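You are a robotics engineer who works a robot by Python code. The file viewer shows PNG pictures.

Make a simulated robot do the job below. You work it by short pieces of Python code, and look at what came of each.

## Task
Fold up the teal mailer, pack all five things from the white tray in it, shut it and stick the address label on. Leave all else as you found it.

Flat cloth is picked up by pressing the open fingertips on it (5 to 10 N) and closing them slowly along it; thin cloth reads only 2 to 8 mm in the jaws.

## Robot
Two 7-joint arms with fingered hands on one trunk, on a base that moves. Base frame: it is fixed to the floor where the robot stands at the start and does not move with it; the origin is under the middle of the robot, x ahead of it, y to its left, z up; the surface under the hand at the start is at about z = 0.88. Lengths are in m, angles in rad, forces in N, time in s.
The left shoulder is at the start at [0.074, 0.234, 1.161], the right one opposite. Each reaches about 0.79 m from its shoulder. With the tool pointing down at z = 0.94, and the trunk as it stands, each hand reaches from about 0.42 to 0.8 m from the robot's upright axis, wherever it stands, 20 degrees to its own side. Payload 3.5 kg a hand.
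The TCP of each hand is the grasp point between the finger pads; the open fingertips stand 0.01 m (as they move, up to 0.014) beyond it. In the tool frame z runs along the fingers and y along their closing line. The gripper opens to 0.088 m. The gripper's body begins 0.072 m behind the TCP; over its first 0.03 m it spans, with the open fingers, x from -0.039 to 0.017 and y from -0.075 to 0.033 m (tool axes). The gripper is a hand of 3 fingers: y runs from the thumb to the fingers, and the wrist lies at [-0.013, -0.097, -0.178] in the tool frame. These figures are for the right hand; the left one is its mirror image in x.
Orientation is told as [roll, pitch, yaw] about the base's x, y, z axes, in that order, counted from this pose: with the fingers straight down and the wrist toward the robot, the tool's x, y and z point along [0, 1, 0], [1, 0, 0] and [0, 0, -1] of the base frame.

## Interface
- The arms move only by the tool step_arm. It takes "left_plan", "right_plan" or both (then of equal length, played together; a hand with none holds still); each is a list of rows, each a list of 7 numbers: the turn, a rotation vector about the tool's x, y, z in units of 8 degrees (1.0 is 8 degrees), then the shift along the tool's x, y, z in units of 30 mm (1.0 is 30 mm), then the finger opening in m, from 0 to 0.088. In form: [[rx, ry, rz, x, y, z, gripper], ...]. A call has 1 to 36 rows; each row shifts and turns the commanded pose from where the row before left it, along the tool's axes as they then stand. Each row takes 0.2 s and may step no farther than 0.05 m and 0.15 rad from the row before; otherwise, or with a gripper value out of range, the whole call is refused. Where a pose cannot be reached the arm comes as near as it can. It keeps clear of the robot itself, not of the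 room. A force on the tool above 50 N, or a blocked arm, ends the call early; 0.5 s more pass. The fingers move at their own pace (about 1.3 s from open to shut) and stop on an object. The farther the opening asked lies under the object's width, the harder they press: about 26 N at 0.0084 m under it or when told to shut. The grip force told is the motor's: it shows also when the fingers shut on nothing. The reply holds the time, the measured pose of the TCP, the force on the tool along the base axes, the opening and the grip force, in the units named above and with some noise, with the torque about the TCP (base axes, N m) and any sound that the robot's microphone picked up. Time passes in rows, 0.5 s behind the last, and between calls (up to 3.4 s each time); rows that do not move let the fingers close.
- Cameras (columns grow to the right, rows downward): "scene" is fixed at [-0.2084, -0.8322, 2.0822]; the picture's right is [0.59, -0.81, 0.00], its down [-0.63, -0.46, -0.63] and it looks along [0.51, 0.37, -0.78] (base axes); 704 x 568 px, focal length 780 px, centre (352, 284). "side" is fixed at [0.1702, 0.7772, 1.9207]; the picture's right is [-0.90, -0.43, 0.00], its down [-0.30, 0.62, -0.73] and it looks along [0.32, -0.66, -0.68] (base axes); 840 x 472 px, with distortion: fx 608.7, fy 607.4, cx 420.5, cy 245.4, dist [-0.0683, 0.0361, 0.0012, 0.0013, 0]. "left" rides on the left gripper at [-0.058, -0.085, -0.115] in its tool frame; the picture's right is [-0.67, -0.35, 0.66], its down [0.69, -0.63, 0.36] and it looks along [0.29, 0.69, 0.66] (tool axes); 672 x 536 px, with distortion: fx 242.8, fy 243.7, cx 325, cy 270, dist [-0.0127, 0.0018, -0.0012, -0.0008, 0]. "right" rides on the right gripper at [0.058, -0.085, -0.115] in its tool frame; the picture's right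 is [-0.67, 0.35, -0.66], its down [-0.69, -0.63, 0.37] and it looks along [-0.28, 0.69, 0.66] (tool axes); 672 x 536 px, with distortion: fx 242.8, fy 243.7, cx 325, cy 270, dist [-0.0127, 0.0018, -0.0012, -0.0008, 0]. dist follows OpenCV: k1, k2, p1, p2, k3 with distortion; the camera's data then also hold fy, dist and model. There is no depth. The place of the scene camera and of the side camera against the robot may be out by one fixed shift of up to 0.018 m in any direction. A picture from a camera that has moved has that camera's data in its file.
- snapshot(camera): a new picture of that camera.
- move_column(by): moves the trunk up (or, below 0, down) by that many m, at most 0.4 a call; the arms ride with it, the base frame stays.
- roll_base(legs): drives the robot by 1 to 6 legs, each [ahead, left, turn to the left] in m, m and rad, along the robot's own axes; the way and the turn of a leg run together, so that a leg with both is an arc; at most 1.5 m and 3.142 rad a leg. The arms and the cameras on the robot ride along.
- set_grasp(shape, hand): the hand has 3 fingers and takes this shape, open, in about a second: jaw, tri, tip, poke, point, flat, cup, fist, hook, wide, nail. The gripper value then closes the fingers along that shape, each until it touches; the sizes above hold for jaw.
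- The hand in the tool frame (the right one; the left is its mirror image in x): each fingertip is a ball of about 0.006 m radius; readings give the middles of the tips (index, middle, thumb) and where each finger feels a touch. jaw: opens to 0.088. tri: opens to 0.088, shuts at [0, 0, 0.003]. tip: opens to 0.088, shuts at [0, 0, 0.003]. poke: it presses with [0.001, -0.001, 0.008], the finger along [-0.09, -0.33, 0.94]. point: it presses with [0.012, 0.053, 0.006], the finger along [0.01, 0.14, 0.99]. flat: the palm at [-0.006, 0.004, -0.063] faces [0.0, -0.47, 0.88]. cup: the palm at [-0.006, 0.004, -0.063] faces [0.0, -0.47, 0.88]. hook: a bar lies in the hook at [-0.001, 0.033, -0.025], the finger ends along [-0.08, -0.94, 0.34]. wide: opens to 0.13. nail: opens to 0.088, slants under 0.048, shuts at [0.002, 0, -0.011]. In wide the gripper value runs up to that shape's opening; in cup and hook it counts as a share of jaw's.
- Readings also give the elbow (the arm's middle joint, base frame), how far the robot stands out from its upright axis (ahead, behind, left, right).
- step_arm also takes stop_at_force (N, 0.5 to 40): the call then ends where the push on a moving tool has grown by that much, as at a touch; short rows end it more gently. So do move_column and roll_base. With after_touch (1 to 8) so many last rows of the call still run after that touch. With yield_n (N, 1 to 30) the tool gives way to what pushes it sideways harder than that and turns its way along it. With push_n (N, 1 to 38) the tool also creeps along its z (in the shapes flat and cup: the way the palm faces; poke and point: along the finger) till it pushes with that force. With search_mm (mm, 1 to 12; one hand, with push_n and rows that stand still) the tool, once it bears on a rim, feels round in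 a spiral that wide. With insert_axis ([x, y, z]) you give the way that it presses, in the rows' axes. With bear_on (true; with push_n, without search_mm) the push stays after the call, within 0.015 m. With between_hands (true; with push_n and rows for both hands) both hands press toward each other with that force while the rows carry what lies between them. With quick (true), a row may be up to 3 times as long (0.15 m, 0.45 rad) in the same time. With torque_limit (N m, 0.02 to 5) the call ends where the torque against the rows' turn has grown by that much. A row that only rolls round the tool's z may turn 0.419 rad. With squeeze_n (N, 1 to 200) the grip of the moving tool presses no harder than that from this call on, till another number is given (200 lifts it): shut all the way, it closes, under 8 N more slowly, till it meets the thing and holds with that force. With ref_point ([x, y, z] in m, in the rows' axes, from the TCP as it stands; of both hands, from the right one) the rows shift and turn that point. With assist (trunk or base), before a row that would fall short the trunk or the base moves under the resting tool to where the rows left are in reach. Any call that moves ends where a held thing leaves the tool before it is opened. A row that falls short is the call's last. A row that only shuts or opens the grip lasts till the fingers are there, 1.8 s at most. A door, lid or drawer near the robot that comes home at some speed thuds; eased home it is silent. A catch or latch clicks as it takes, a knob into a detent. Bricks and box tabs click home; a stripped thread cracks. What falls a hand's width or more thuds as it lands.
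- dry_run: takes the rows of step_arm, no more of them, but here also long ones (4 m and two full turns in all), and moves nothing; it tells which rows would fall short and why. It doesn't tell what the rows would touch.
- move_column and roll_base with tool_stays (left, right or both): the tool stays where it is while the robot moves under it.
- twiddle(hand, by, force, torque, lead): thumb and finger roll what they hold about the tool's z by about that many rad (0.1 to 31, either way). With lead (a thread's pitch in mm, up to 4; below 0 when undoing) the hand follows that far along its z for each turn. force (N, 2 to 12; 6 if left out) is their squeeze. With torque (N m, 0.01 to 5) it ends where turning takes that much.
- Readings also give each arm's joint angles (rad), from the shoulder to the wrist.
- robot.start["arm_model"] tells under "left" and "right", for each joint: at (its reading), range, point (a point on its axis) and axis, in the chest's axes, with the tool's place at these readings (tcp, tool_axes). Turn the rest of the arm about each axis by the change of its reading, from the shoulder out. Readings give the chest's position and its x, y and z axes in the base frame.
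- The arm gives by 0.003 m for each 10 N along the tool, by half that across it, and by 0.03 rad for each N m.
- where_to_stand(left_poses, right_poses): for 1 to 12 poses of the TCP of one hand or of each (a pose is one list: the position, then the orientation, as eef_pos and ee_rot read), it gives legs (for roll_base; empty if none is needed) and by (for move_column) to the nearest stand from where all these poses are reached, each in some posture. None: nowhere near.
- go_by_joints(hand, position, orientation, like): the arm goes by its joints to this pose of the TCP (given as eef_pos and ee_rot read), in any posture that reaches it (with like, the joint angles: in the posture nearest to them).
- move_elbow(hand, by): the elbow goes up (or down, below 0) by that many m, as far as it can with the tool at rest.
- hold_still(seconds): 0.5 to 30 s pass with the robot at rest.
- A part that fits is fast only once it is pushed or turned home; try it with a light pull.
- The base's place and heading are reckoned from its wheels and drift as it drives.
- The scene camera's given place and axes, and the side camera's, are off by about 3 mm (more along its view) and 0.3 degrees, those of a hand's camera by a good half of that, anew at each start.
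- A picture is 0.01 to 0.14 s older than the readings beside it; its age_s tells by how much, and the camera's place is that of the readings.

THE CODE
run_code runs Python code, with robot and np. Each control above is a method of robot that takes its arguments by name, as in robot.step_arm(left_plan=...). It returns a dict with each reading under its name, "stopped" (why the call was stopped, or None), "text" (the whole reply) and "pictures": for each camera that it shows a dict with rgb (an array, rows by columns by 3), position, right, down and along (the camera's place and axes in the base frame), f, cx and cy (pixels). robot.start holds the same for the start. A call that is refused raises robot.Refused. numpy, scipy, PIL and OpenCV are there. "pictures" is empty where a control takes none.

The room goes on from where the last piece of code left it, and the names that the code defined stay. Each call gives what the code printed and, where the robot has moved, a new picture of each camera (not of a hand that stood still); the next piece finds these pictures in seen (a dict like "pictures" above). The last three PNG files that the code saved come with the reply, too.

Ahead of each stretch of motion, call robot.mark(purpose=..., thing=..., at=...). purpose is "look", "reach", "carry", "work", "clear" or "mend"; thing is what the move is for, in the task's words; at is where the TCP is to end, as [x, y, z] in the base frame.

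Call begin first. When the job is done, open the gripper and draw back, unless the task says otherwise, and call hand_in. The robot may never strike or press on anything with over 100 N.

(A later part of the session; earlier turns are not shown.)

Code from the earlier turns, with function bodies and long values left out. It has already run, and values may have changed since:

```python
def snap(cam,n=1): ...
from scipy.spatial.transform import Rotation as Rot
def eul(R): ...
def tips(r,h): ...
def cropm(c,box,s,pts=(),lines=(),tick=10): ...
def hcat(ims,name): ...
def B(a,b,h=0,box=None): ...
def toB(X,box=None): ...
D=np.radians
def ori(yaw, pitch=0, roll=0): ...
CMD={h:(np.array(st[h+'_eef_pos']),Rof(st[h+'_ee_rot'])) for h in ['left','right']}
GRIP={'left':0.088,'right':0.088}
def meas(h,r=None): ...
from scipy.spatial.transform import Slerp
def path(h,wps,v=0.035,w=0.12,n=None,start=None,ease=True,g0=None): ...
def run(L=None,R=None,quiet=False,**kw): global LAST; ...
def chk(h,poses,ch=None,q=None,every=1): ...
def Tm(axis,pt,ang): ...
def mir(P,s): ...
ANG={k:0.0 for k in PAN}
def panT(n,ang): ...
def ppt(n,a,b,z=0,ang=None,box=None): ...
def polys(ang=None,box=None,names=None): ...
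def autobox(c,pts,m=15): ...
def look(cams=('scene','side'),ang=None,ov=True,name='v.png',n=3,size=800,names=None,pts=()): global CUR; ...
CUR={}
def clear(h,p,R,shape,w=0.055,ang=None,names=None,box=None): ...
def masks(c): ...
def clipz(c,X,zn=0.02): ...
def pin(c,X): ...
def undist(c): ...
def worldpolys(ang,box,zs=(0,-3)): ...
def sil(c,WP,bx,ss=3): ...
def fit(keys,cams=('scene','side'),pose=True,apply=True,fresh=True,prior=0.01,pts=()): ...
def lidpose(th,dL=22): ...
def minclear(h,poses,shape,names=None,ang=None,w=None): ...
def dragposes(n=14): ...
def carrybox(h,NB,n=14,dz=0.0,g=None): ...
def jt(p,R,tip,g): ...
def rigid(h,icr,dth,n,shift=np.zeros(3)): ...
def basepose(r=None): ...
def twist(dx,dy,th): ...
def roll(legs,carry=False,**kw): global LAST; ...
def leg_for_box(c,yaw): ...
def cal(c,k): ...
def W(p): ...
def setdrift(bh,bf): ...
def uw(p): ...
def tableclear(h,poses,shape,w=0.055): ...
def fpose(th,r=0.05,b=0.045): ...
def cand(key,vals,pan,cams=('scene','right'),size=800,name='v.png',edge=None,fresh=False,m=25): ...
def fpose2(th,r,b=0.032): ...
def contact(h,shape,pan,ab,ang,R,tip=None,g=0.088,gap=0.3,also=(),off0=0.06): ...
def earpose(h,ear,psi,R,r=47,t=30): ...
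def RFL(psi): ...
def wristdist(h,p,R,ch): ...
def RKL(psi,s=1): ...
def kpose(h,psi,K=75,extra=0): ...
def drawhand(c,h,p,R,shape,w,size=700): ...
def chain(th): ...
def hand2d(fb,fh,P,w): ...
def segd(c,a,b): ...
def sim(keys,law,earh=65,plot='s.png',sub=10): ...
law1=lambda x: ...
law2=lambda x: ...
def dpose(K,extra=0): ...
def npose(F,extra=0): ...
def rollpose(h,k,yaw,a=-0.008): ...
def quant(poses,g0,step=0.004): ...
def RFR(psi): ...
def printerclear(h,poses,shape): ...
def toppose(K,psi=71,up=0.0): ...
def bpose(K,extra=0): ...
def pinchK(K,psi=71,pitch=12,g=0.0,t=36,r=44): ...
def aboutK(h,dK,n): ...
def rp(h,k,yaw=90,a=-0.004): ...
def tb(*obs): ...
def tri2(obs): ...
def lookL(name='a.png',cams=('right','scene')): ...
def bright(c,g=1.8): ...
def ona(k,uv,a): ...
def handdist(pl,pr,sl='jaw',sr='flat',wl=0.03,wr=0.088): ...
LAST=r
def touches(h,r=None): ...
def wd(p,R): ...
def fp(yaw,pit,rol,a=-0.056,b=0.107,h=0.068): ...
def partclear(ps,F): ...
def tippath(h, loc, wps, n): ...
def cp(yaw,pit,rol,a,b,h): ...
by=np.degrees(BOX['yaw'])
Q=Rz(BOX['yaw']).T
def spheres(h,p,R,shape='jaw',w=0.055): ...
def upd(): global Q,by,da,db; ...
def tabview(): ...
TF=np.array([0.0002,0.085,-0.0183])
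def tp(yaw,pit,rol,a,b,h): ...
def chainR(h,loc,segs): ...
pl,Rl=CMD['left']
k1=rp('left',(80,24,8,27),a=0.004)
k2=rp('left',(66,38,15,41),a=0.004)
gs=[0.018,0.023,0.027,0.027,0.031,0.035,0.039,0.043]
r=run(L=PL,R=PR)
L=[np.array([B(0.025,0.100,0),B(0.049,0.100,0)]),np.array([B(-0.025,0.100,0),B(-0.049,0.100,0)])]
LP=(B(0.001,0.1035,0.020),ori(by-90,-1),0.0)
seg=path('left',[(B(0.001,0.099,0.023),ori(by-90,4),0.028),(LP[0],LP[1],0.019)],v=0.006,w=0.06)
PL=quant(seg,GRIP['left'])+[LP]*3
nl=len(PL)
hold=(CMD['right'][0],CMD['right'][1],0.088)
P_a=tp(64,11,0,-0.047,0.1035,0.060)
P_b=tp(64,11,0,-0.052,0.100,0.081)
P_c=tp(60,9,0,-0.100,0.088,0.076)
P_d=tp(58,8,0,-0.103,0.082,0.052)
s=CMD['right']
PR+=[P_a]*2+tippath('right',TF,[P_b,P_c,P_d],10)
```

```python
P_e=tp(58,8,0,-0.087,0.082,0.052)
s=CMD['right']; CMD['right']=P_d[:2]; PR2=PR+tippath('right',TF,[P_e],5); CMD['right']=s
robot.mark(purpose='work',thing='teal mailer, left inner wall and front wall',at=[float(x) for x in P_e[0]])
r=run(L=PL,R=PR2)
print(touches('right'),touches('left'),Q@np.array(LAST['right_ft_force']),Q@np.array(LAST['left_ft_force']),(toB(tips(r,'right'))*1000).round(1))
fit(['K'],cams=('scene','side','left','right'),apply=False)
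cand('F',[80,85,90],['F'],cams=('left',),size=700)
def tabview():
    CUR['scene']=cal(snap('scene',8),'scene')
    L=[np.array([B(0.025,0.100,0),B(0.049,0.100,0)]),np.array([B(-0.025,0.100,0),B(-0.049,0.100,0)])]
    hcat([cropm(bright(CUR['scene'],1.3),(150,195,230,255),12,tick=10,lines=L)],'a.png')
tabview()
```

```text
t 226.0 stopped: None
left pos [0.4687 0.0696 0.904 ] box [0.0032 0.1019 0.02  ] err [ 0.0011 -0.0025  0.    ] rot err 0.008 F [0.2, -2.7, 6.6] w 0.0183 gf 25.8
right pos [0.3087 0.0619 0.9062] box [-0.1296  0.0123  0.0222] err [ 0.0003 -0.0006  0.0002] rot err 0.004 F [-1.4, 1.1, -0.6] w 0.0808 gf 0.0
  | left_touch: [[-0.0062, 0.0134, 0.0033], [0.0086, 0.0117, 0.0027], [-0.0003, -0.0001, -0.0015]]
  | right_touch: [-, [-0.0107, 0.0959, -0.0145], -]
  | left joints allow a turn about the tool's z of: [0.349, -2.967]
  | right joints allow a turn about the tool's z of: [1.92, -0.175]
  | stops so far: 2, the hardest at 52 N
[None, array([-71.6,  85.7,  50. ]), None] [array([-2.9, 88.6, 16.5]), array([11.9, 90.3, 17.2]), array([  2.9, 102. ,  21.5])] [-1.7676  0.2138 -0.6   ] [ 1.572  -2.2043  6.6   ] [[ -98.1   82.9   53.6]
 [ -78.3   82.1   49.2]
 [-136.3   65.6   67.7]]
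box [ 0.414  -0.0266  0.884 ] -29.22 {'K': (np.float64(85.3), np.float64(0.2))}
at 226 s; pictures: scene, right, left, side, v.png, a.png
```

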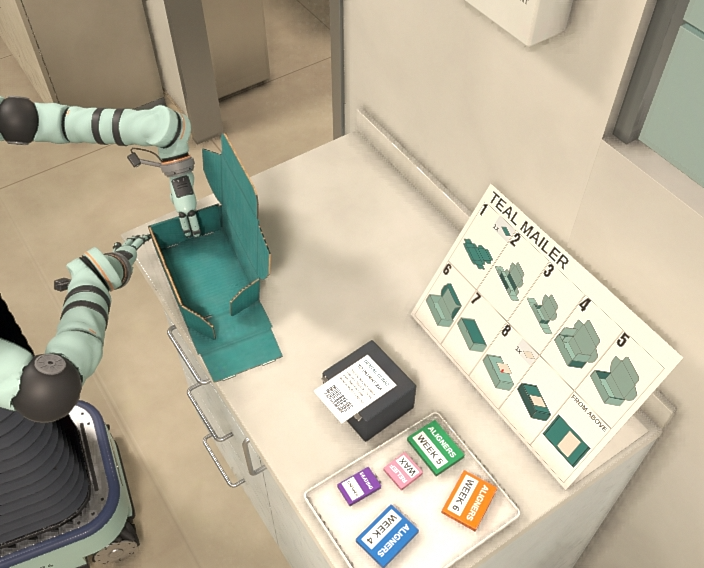

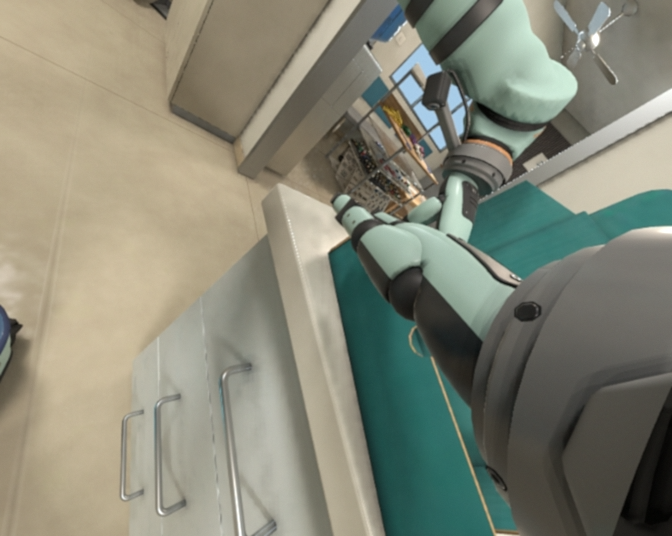

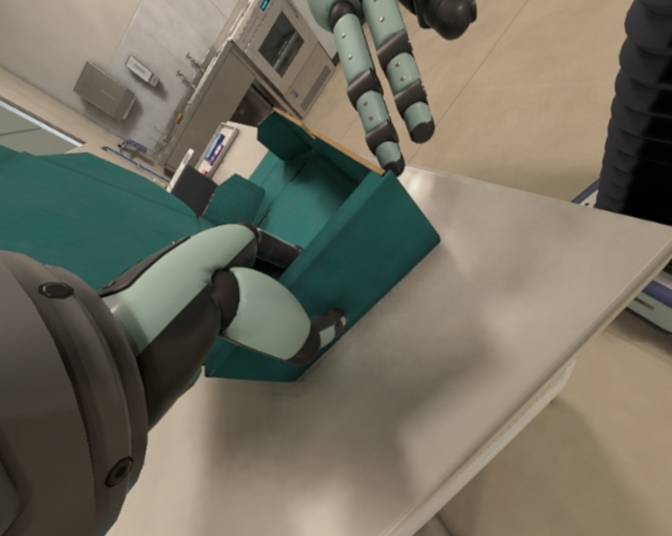

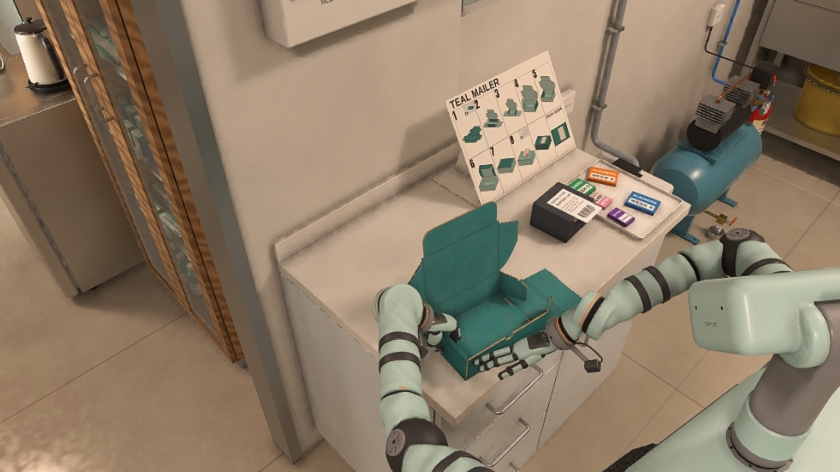

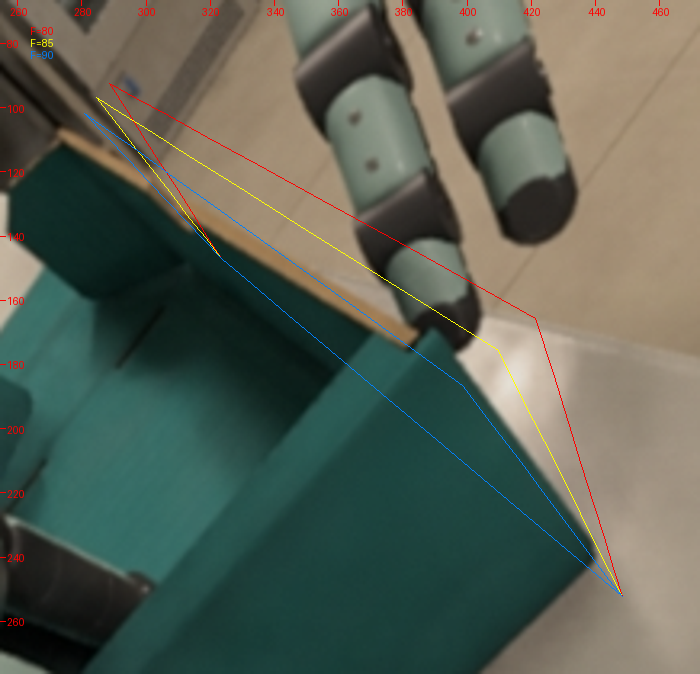

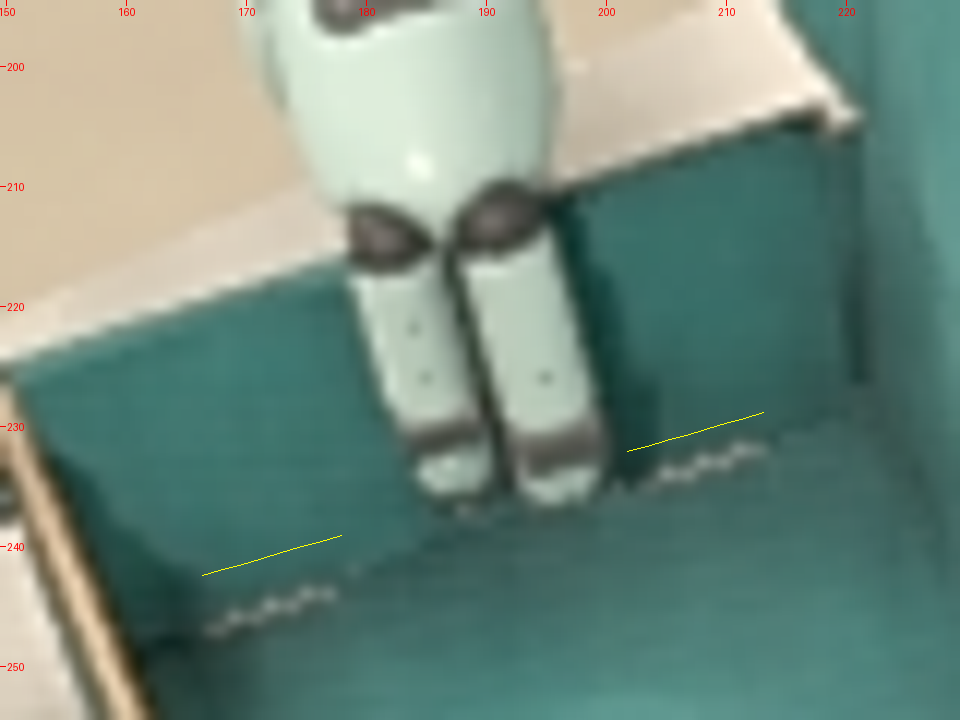

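```python
ANG['F']=89
fit(['K'],cams=('scene','side','left','right')); upd()
print(touches('right'),touches('left'),(toB(tips(LAST,'left'))*1000).round(1),toB(meas('left')[0]))
tabview()
cand('F',[85,90],['F'],cams=('left','side'),size=700)
```

```text
box [ 0.412  -0.0259  0.884 ] -28.76 {'K': (np.float64(84.8), np.float64(0.2))}
[None, array([-71.7,  98.1,  50. ]), None] [array([-3. , 97.9, 16.5]), array([11.9, 99. , 17.2]), array([  3.4, 111.1,  21.5])] [[ -3.2  97.1  17.3]
 [ 12.   93.9  18.6]
 [  2.5 113.5  22.1]] [0.0037 0.111  0.02  ]
at 226 s; pictures: a.png, v.png
```

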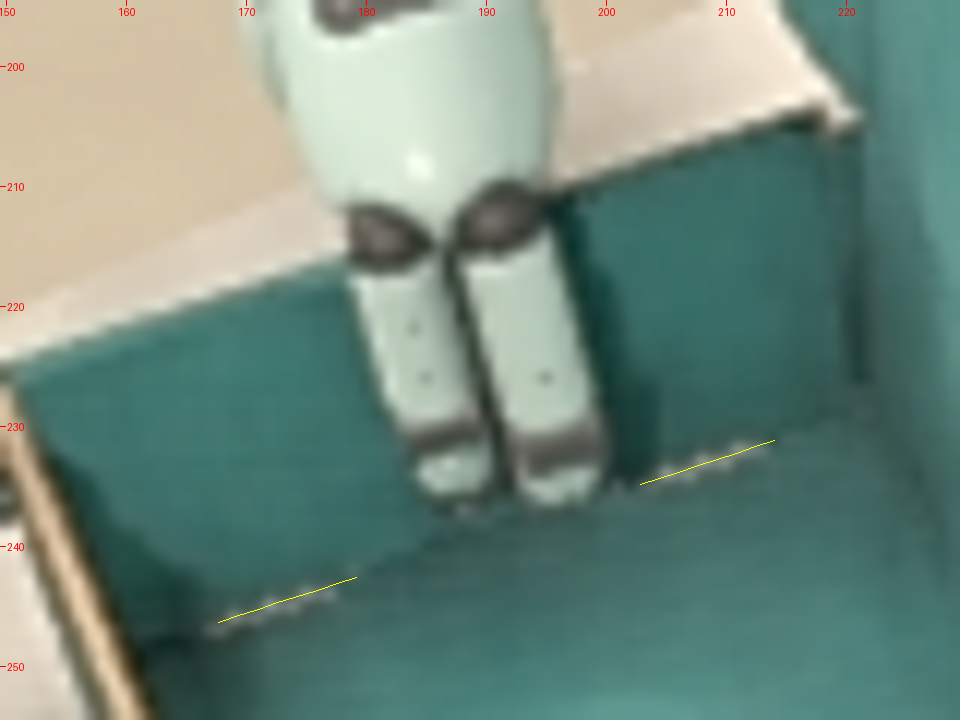

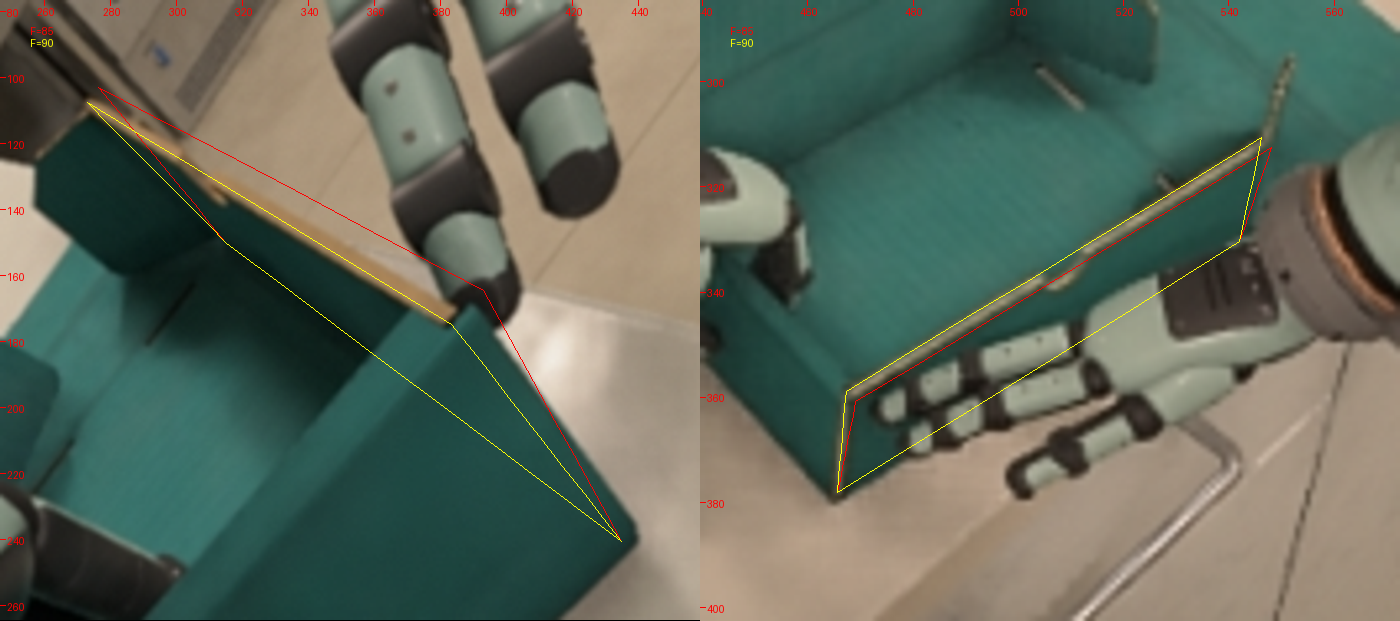

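```python
pl,Rl=CMD['left']; pv=np.array([0,0.0065,0.002]); c=pl+Rl@pv; ax=Rl[:,0]
def rockpose(dp,dz):
    # dp>0 raises the fingers
    Rr=Rl@Rot.from_euler('x',-D(dp)).as_matrix(); return (c+[0,0,dz]-Rr@pv,Rr,0.0)
print(eul(rockpose(10,0)[1]),eul(Rl),clear('left',*rockpose(-5,0)[:2],'jaw',0.02,names=['dL']))
PL=chainR('left',pv,[(rockpose(9,0.003),4),(rockpose(9,0.003),1)])
robot.mark(purpose='work',thing='teal mailer, left inner wall',at=[float(x) for x in pl])
r=run(L=PL); print(touches('left'))
PL=chainR('left',pv,[(rockpose(-5,-0.007),6),(rockpose(-5,-0.007),1)])
r=run(L=PL); print(touches('left'),touches('right'))
fit(['K'],cams=('scene','side','left','right')); upd()
tabview()
```

```text
[ 0.     -0.1571 -2.1164] [ 0.      0.0175 -2.1164] {'dL': (7.6, 0)}
t 227.5 stopped: None
left pos [0.4687 0.072  0.9059] box [0.0026 0.1131 0.0219] err [ 0.0009 -0.0003 -0.0001] rot err 0.004 F [1.9, -0.9, 0.4] w 0.016 gf 26.2
right pos [0.3091 0.0617 0.9061] box [-0.1324  0.0273  0.0221] err [ 0.0007 -0.0008  0.0001] rot err 0.004 F [-3.3, 0.3, -0.3] w 0.0808 gf 0.0
  | left_touch: [[-0.0011, 0.0107, 0.0014], [0.0091, 0.0112, 0.0021], [0.0021, 0.0016, -0.0014]]
  | right_touch: [-, [-0.014, 0.0944, -0.015], -]
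  | left joints allow a turn about the tool's z of: [0.349, -3.142]
  | stops so far: 2, the hardest at 52 N
[array([  1. , 102.3,  22. ]), array([ 11.2, 101.3,  21.3]), array([  4.6, 111.6,  23.5])]
t 229.4 stopped: None
left pos [0.4693 0.0701 0.9039] box [0.004  0.1117 0.0199] err [ 0.0018 -0.0018  0.0063] rot err 0.013 F [5.0, -1.9, 16.9] w 0.0148 gf 25.7
right pos [0.3092 0.0622 0.9062] box [-0.1325  0.0278  0.0222] err [ 0.0008 -0.0003  0.0002] rot err 0.001 F [0.1, -0.1, 0.7] w 0.0808 gf 0.1
  | left_touch: [[-0.0078, 0.0103, 0.003], [0.0097, 0.0085, 0.0013], [-0.0004, -0.0012, -0.0006]]
  | right_touch: [-, [-0.0132, 0.0961, -0.0164], -]
  | left joints allow a turn about the tool's z of: [0.175, -2.793]
  | stops so far: 2, the hardest at 52 N
[array([ -4.2, 102.1,  15.9]), array([ 13.4, 103. ,  17.9]), array([  3.7, 112.9,  20.6])] [None, array([-69.1,  96.9,  51.8]), None]
box [ 0.4193 -0.027   0.884 ] -27.41 {'K': (np.float64(85.0), np.float64(0.2))}
at 229 s; pictures: scene, left, side, a.png
```

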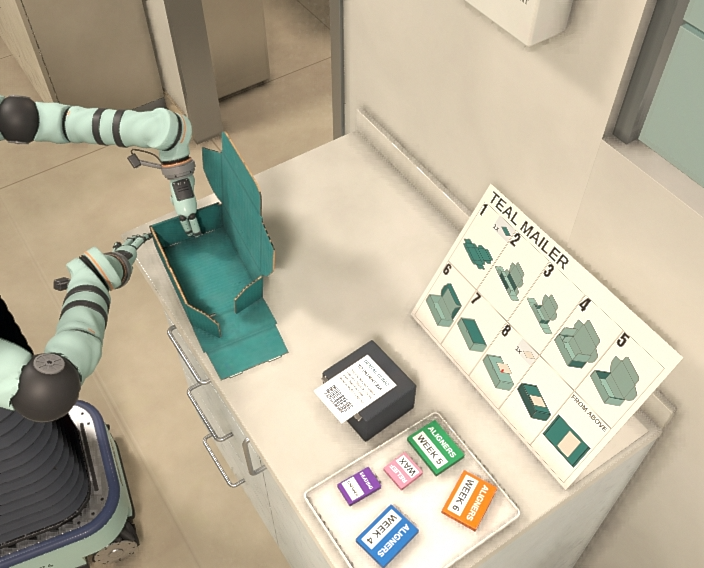

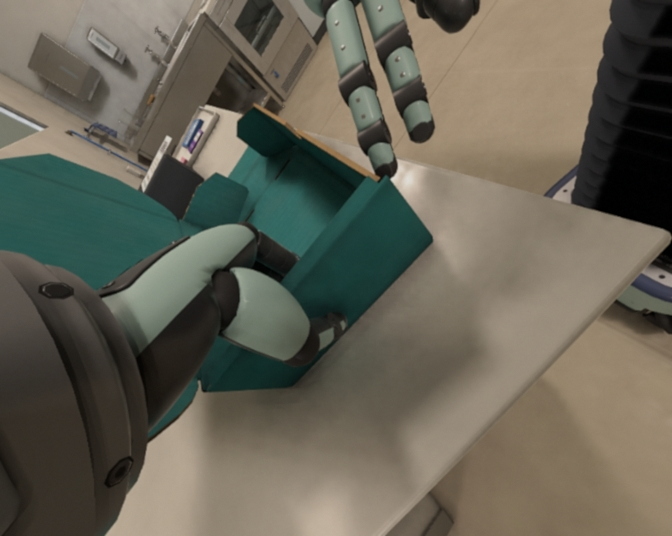

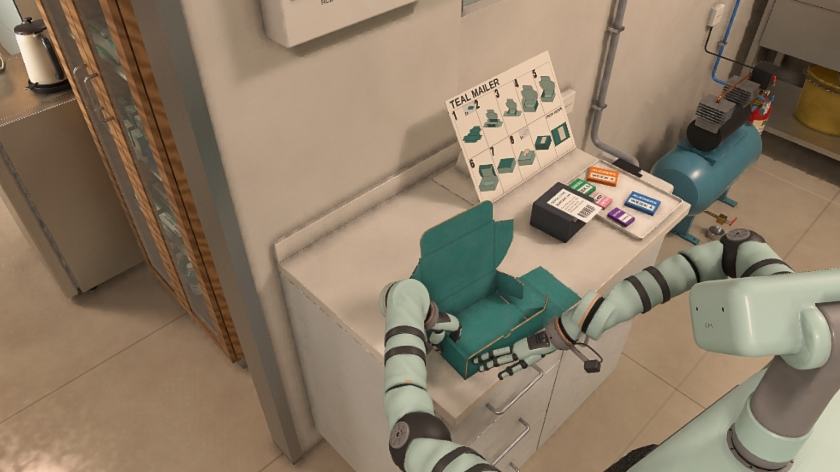

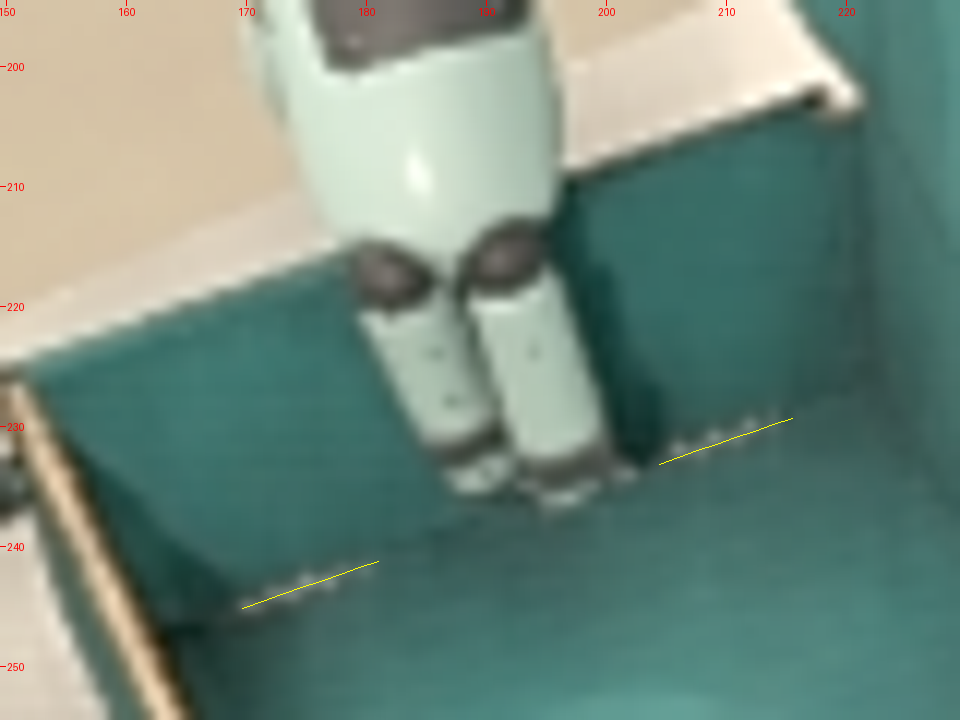

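```python
print(touches('left'),touches('right'))
ANG.update(F=90,oL=90,sL=65,iL=116)
bo=touches('left')[2][1]/1000; br=bo-0.0065; print(bo,br)
P_a=tp(58,9,0,-0.094,0.090,0.070); P_b=tp(62,12,0,-0.066,br-0.003,0.083); P_c=tp(64,13,0,-0.047,br,0.080); P_d=tp(64,13,0,-0.047,br,0.069)
print((toB(CMD['right'][0]+CMD['right'][1]@TF)*1000).round())
PR=tippath('right',TF,[P_a,P_b,P_c,P_d],11)
print(minclear('right',PR[2:9],'flat',names=['sL','F']),min(handdist(meas('left'),q,wl=0.02)[0] for q in PR))
robot.mark(purpose='work',thing='teal mailer, top of the left wall',at=[float(x) for x in P_d[0]])
r=run(R=PR)
print(touches('right'),touches('left'),Q@np.array(LAST['right_ft_force']),Q@np.array(LAST['left_ft_force']),(toB(tips(r,'right'))*1000).round(1))
CUR['left']=cal(snap('left',5),'left')
hcat([cropm(bright(CUR['left']),(280,130,450,270),6,tick=10,lines=polys(ANG,names=['F']))],'a.png')
```

```text
[array([-8.7, 99.7, 15.9]), array([  8.9, 100.2,  17.9]), array([ -0.6, 110.4,  20.6])] [None, array([-73.8,  96.1,  51.8]), None]
0.11040000000000001 0.1039
[-92.  95.  52.]
(2.1, 'sL', 'sphere', 18, 'row', 6) 15.1
t 232.1 stopped: None
left pos [0.4694 0.0701 0.9023] box [-0.0002  0.1092  0.0183] err [ 0.0019 -0.0018  0.0047] rot err 0.011 F [1.5, 1.5, 13.0] w 0.0132 gf 26.2
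right pos [0.3615 0.0403 0.9157] box [-0.0823  0.0331  0.0317] err [-0.0008  0.0005 -0.0003] rot err 0.005 F [0.0, -0.3, 1.6] w 0.0808 gf 0.0
  | left_touch: [[-0.0051, 0.0097, 0.0037], [0.0101, 0.0092, 0.0034], [-0.0004, 0.0002, -0.001]]
  | right_touch: [[0.0087, 0.0777, -0.0175], [-0.0102, 0.0877, -0.0139], -]
  | right joints allow a turn about the tool's z of: [0.0, 0.0]
  | stops so far: 2, the hardest at 52 N
[array([-58.6, 101.3,  66.5]), array([-37. , 102.5,  65.3]), None] [array([ -5.9, 100.3,  13.7]), array([ 9.3, 99.8, 14.1]), array([ -0.6, 109. ,  19.3])] [ 0.1381 -0.2663  1.6   ] [ 0.6411  2.0221 13.    ] [[-59.  103.9  71.2]
 [-37.2 105.1  70.2]
 [-96.   81.5  81. ]]
at 232 s; pictures: scene, right, side, a.png
```

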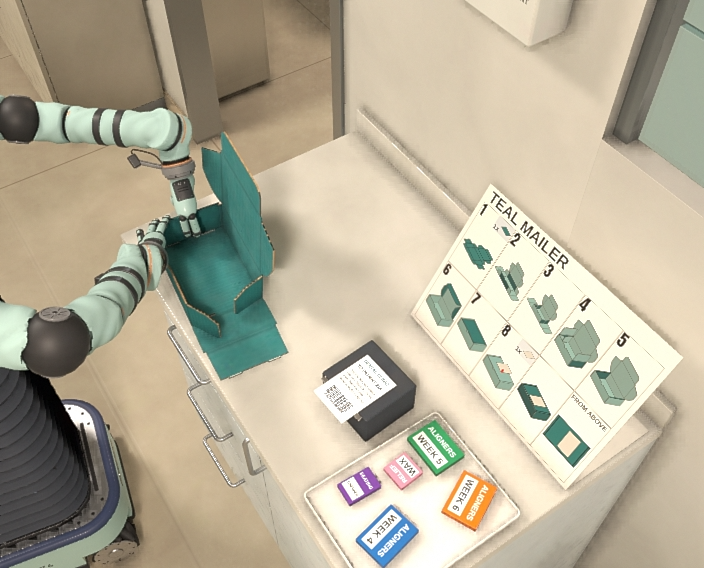

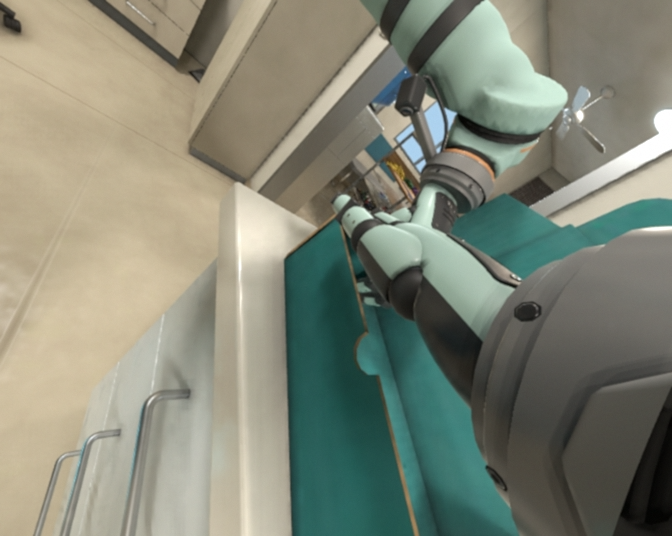

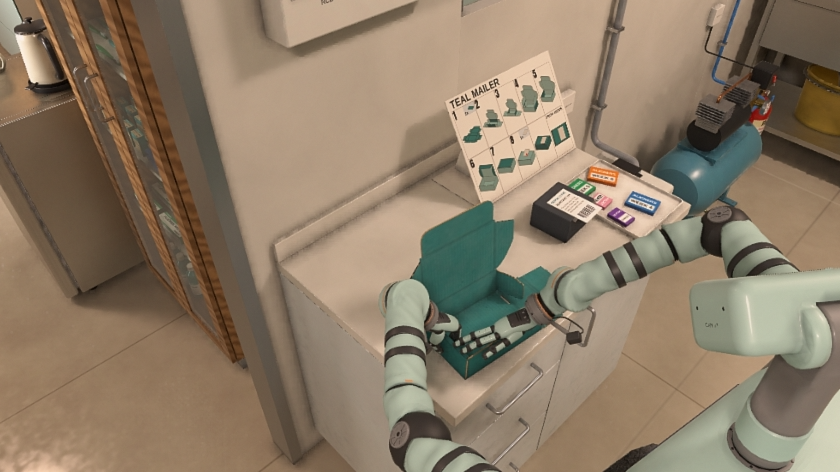

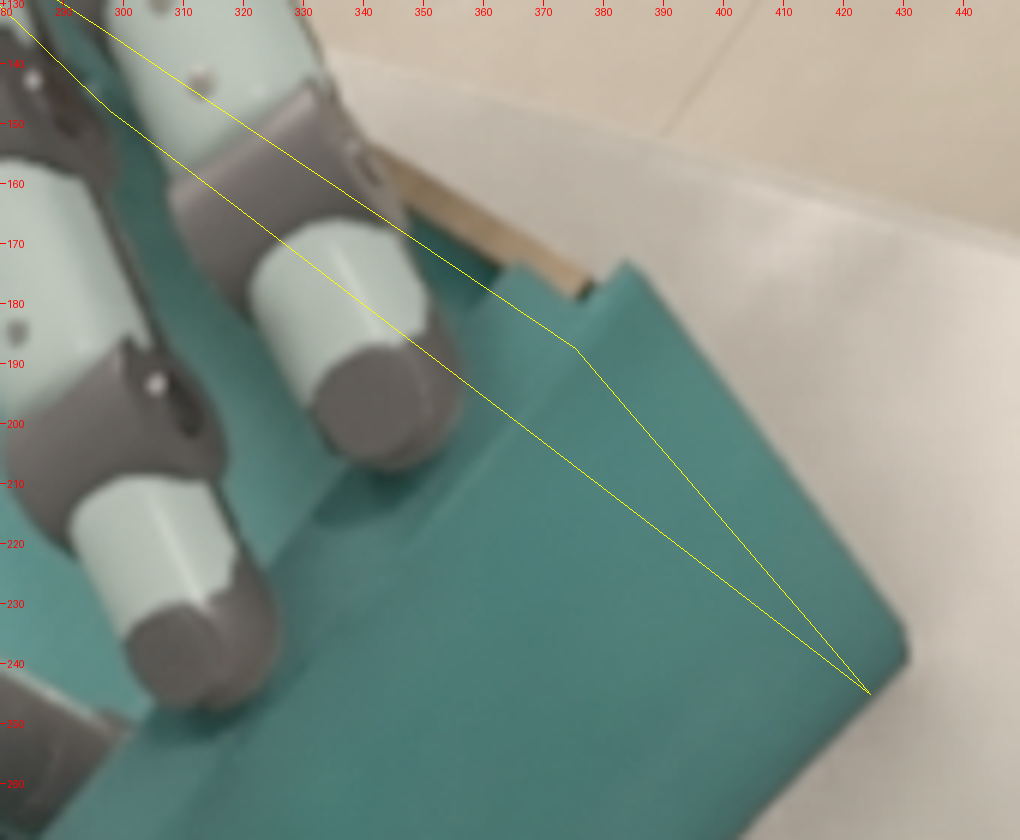

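```python
P_b=tp(64,12,0,-0.047,br-0.001,0.059); P_c=tp(64,6,0,-0.047,br-0.003,0.044)
PR=chainR('right',TF,[(P_b,3),(P_c,5),(P_c,1)])
r=run(R=PR)
print(touches('right'),touches('left'),Q@np.array(LAST['right_ft_force']),Q@np.array(LAST['left_ft_force']))
fit(['K'],cams=('scene','side','left','right'),apply=False); tabview()
```

```text
t 234.4 stopped: None
left pos [0.469  0.0705 0.9024] box [-0.0007  0.1094  0.0184] err [ 0.0015 -0.0014  0.0048] rot err 0.012 F [4.2, -0.2, 11.9] w 0.0131 gf 26.0
right pos [0.3603 0.0386 0.9135] box [-0.0825  0.031   0.0295] err [0.0025 0.0038 0.0126] rot err 0.069 F [0.1, 2.5, 24.2] w 0.0002 gf 0.0
  | left_touch: [[-0.0047, 0.0101, 0.0027], [0.0101, 0.0094, 0.0039], [-0.0002, -0.0006, -0.0016]]
  | right_touch: [[0.0083, 0.0825, -0.0217], [-0.0091, 0.092, -0.0202], -]
  | right joints allow a turn about the tool's z of: [0.0, 0.0]
  | stops so far: 2, the hardest at 52 N
[array([-56.4, 104.5,  65.1]), array([-36.6, 105.6,  65.3]), None] [array([-6. , 99.9, 14.7]), array([ 8.8, 99.8, 13.7]), array([ -0.9, 109.9,  20. ])] [-1.0621  2.2654 24.2   ] [ 3.8206  1.7559 11.9   ]
box [ 0.4174 -0.0265  0.884 ] -26.95 {'K': (np.float64(85.0), np.float64(0.2))}
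at 234 s; pictures: scene, right, side, a.png
```

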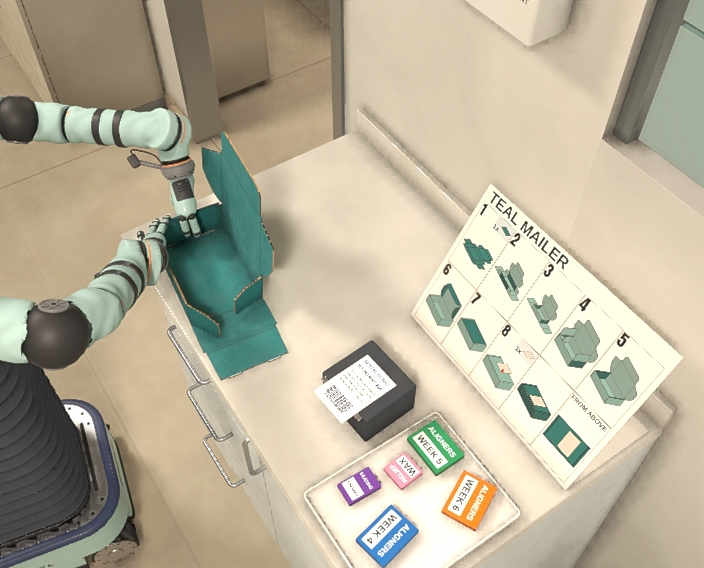

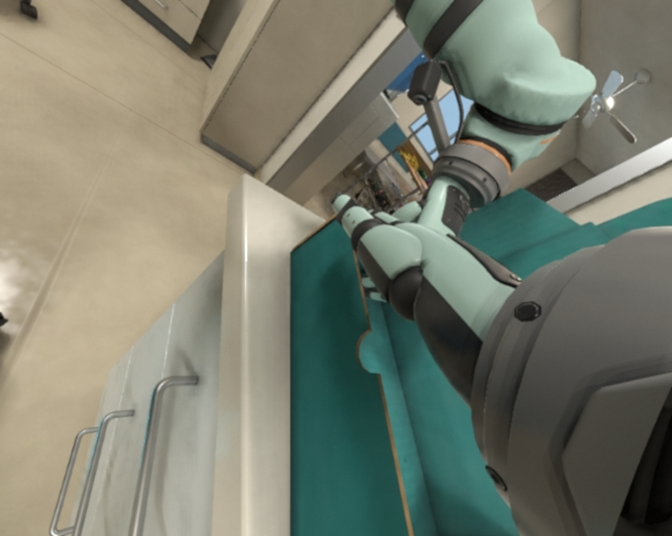

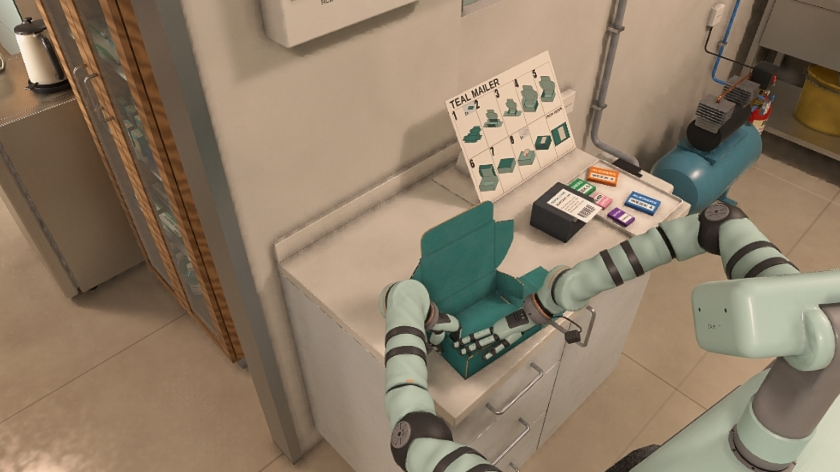

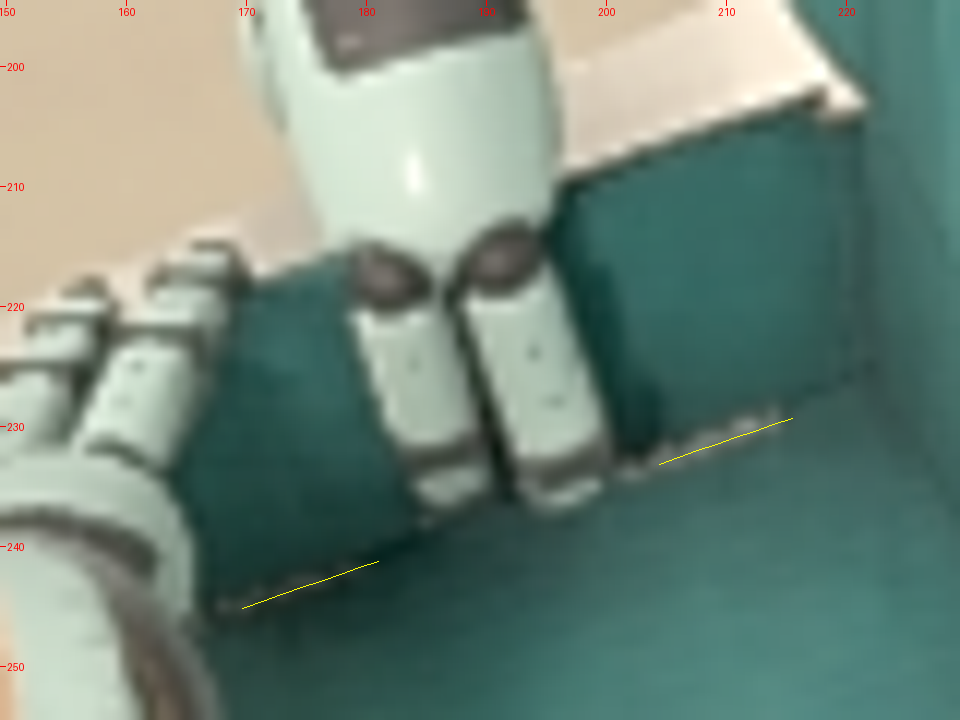

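```python
pl,Rl=CMD['left']
r=run(L=[(pl+[0,0,0.001*i],Rl,0.0) for i in (1,2,3,3,3)],squeeze_n=7)
print(touches('right'),touches('left'),Q@np.array(LAST['right_ft_force']),Q@np.array(LAST['left_ft_force']))
fit(['K'],cams=('scene','side','left','right'),apply=False); tabview()
```

```text
t 235.9 stopped: None
left pos [0.4675 0.0725 0.9024] box [-0.003   0.1105  0.0184] err [-0.      0.0006  0.0018] rot err 0.007 F [0.8, -2.2, 3.0] w 0.0155 gf 7.2
right pos [0.3614 0.0414 0.916 ] box [-0.0829  0.034   0.032 ] err [0.0036 0.0066 0.0151] rot err 0.08 F [4.0, 6.5, 28.8] w 0.0806 gf 0.1
  | left_mean force: [0.7, -2.37, 2.55]
  | left_touch: [[-0.0051, 0.0104, 0.0039], [0.0073, 0.0091, 0.0027], [-0.0019, -0.0001, -0.0007]]
  | right_mean force: [3.27, 5.03, 27.97]
  | right_touch: [[0.0079, 0.0795, -0.017], [-0.0099, 0.0889, -0.0158], -]
  | left joints allow a turn about the tool's z of: [0.175, -2.793]
  | stops so far: 2, the hardest at 52 N
[array([-57.5, 105.1,  63.2]), array([-37.4, 105.9,  63.8]), None] [array([ -8.7, 100.9,  13.5]), array([  3.7, 101.2,  14.8]), array([ -4.9, 110.6,  19.1])] [ 0.5586  7.6117 28.8   ] [ 1.723  -1.5847  3.    ]
box [ 0.4178 -0.0259  0.884 ] -26.97 {'K': (np.float64(85.0), np.float64(0.2))}
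at 236 s; pictures: scene, right, side, a.png
```

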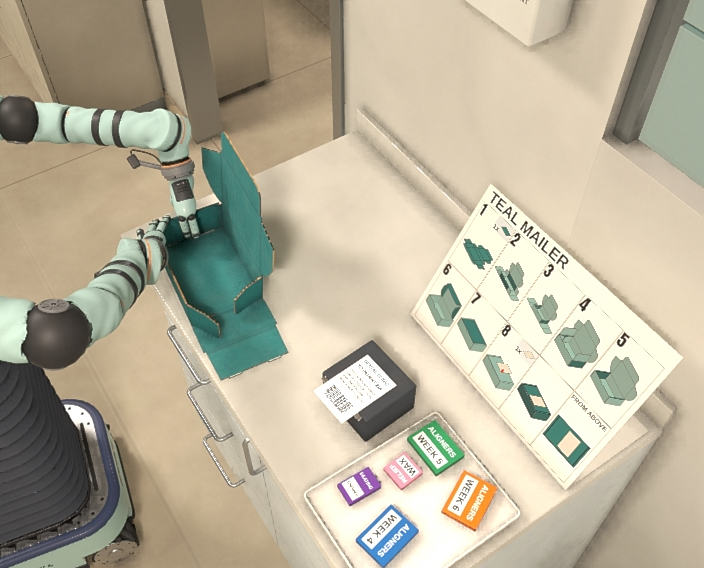

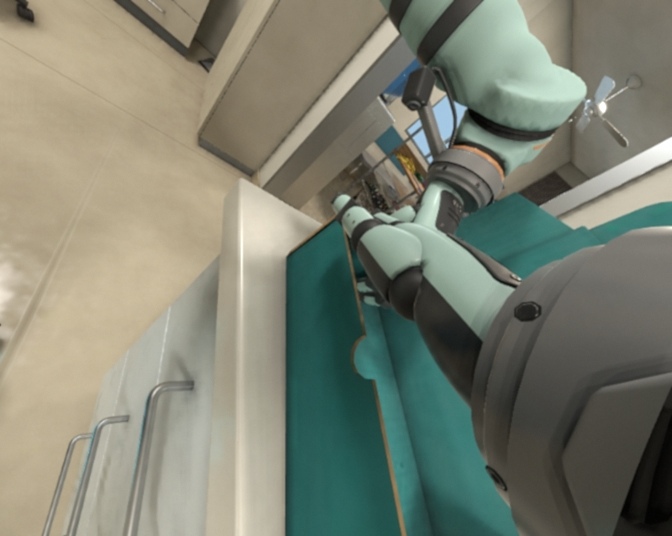

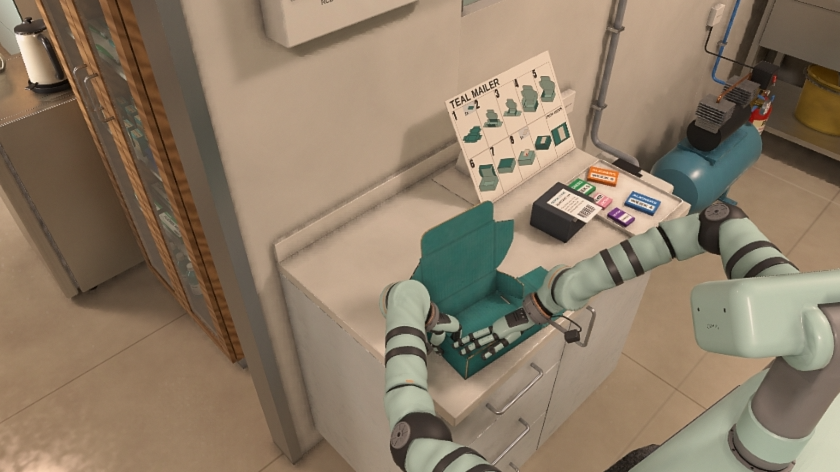

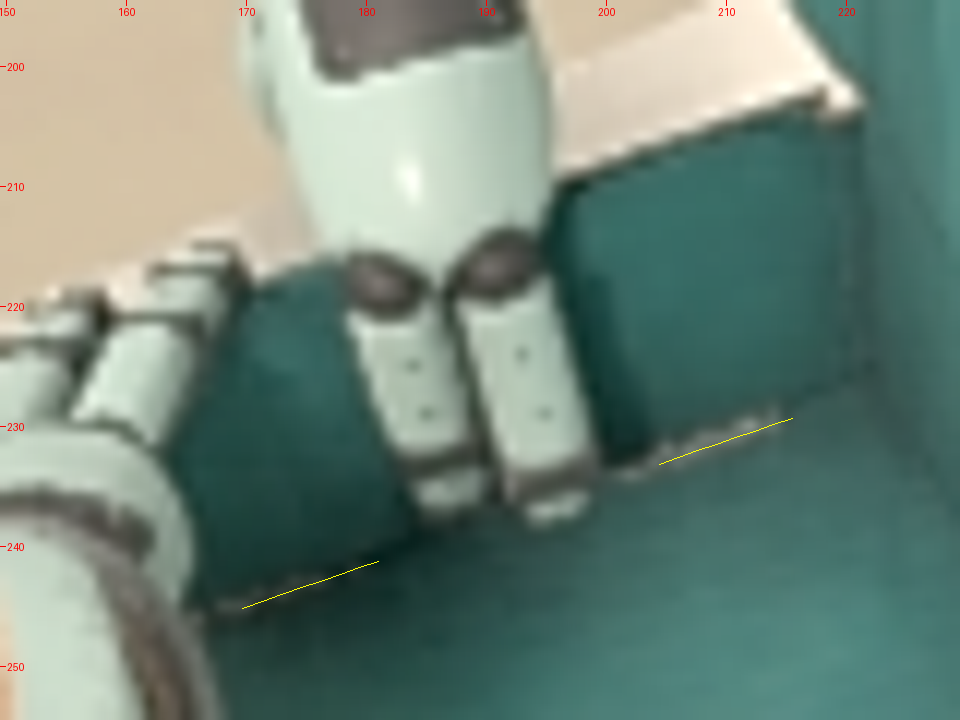

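```python
P_a=tp(64,12,0,-0.047,br-0.002,0.069); P_a2=tp(64,12,0,-0.047,br-0.003,0.068); P_b=tp(64,11,0,-0.047,br-0.0045,0.058); P_c=tp(64,6,0,-0.047,br-0.0085,0.042)
PR=chainR('right',TF,[(P_a,4),(P_a2,1),(P_b,3),(P_c,5),(P_c,1)])
r=run(R=PR)
print(touches('right'),touches('left'),Q@np.array(LAST['right_ft_force']),Q@np.array(LAST['left_ft_force']),(toB(tips(r,'right'))*1000).round(1))
fit(['K'],cams=('scene','side','left','right'),apply=False); tabview()
CUR['left']=cal(snap('left',5),'left')
hcat([cropm(bright(CUR['left']),(280,130,450,270),6,tick=10)],'b.png')
```

```text
t 239.2 stopped: None
left pos [0.4672 0.0722 0.9021] box [-0.0031  0.1101  0.0181] err [-0.0003  0.0003  0.0015] rot err 0.006 F [1.2, -1.2, 2.0] w 0.0145 gf 6.8
right pos [0.3541 0.0322 0.9097] box [-0.0851  0.0225  0.0257] err [-0.0012  0.0022  0.0108] rot err 0.072 F [-5.6, 0.4, 21.1] w 0.0 gf 0.1
  | left_touch: [[-0.0058, 0.0096, 0.0046], [0.0083, 0.0101, 0.0046], [-0.0012, -0.0002, -0.0002]]
  | right_touch: [[0.0103, 0.0898, -0.0248], [-0.0091, 0.0993, -0.0237], -]
  | right joints allow a turn about the tool's z of: [0.0, 0.0]
  | stops so far: 2, the hardest at 52 N
[array([-58.2, 102.9,  65.7]), array([-36.6, 103.1,  66.5]), None] [array([ -9.5, 101.4,  12.6]), array([  4.5, 100. ,  12.5]), array([ -4.3, 110.3,  18.3])] [-5.1555 -2.2229 21.1   ] [ 1.6177 -0.5129  2.    ] [[-60.6  97.5  64.6]
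 [-39.8  98.5  64.2]
 [-98.4  73.4  72.4]]
box [ 0.4216 -0.0247  0.884 ] -25.74 {'K': (np.float64(85.8), np.float64(0.2))}
at 239 s; pictures: scene, right, side, a.png, b.png
```

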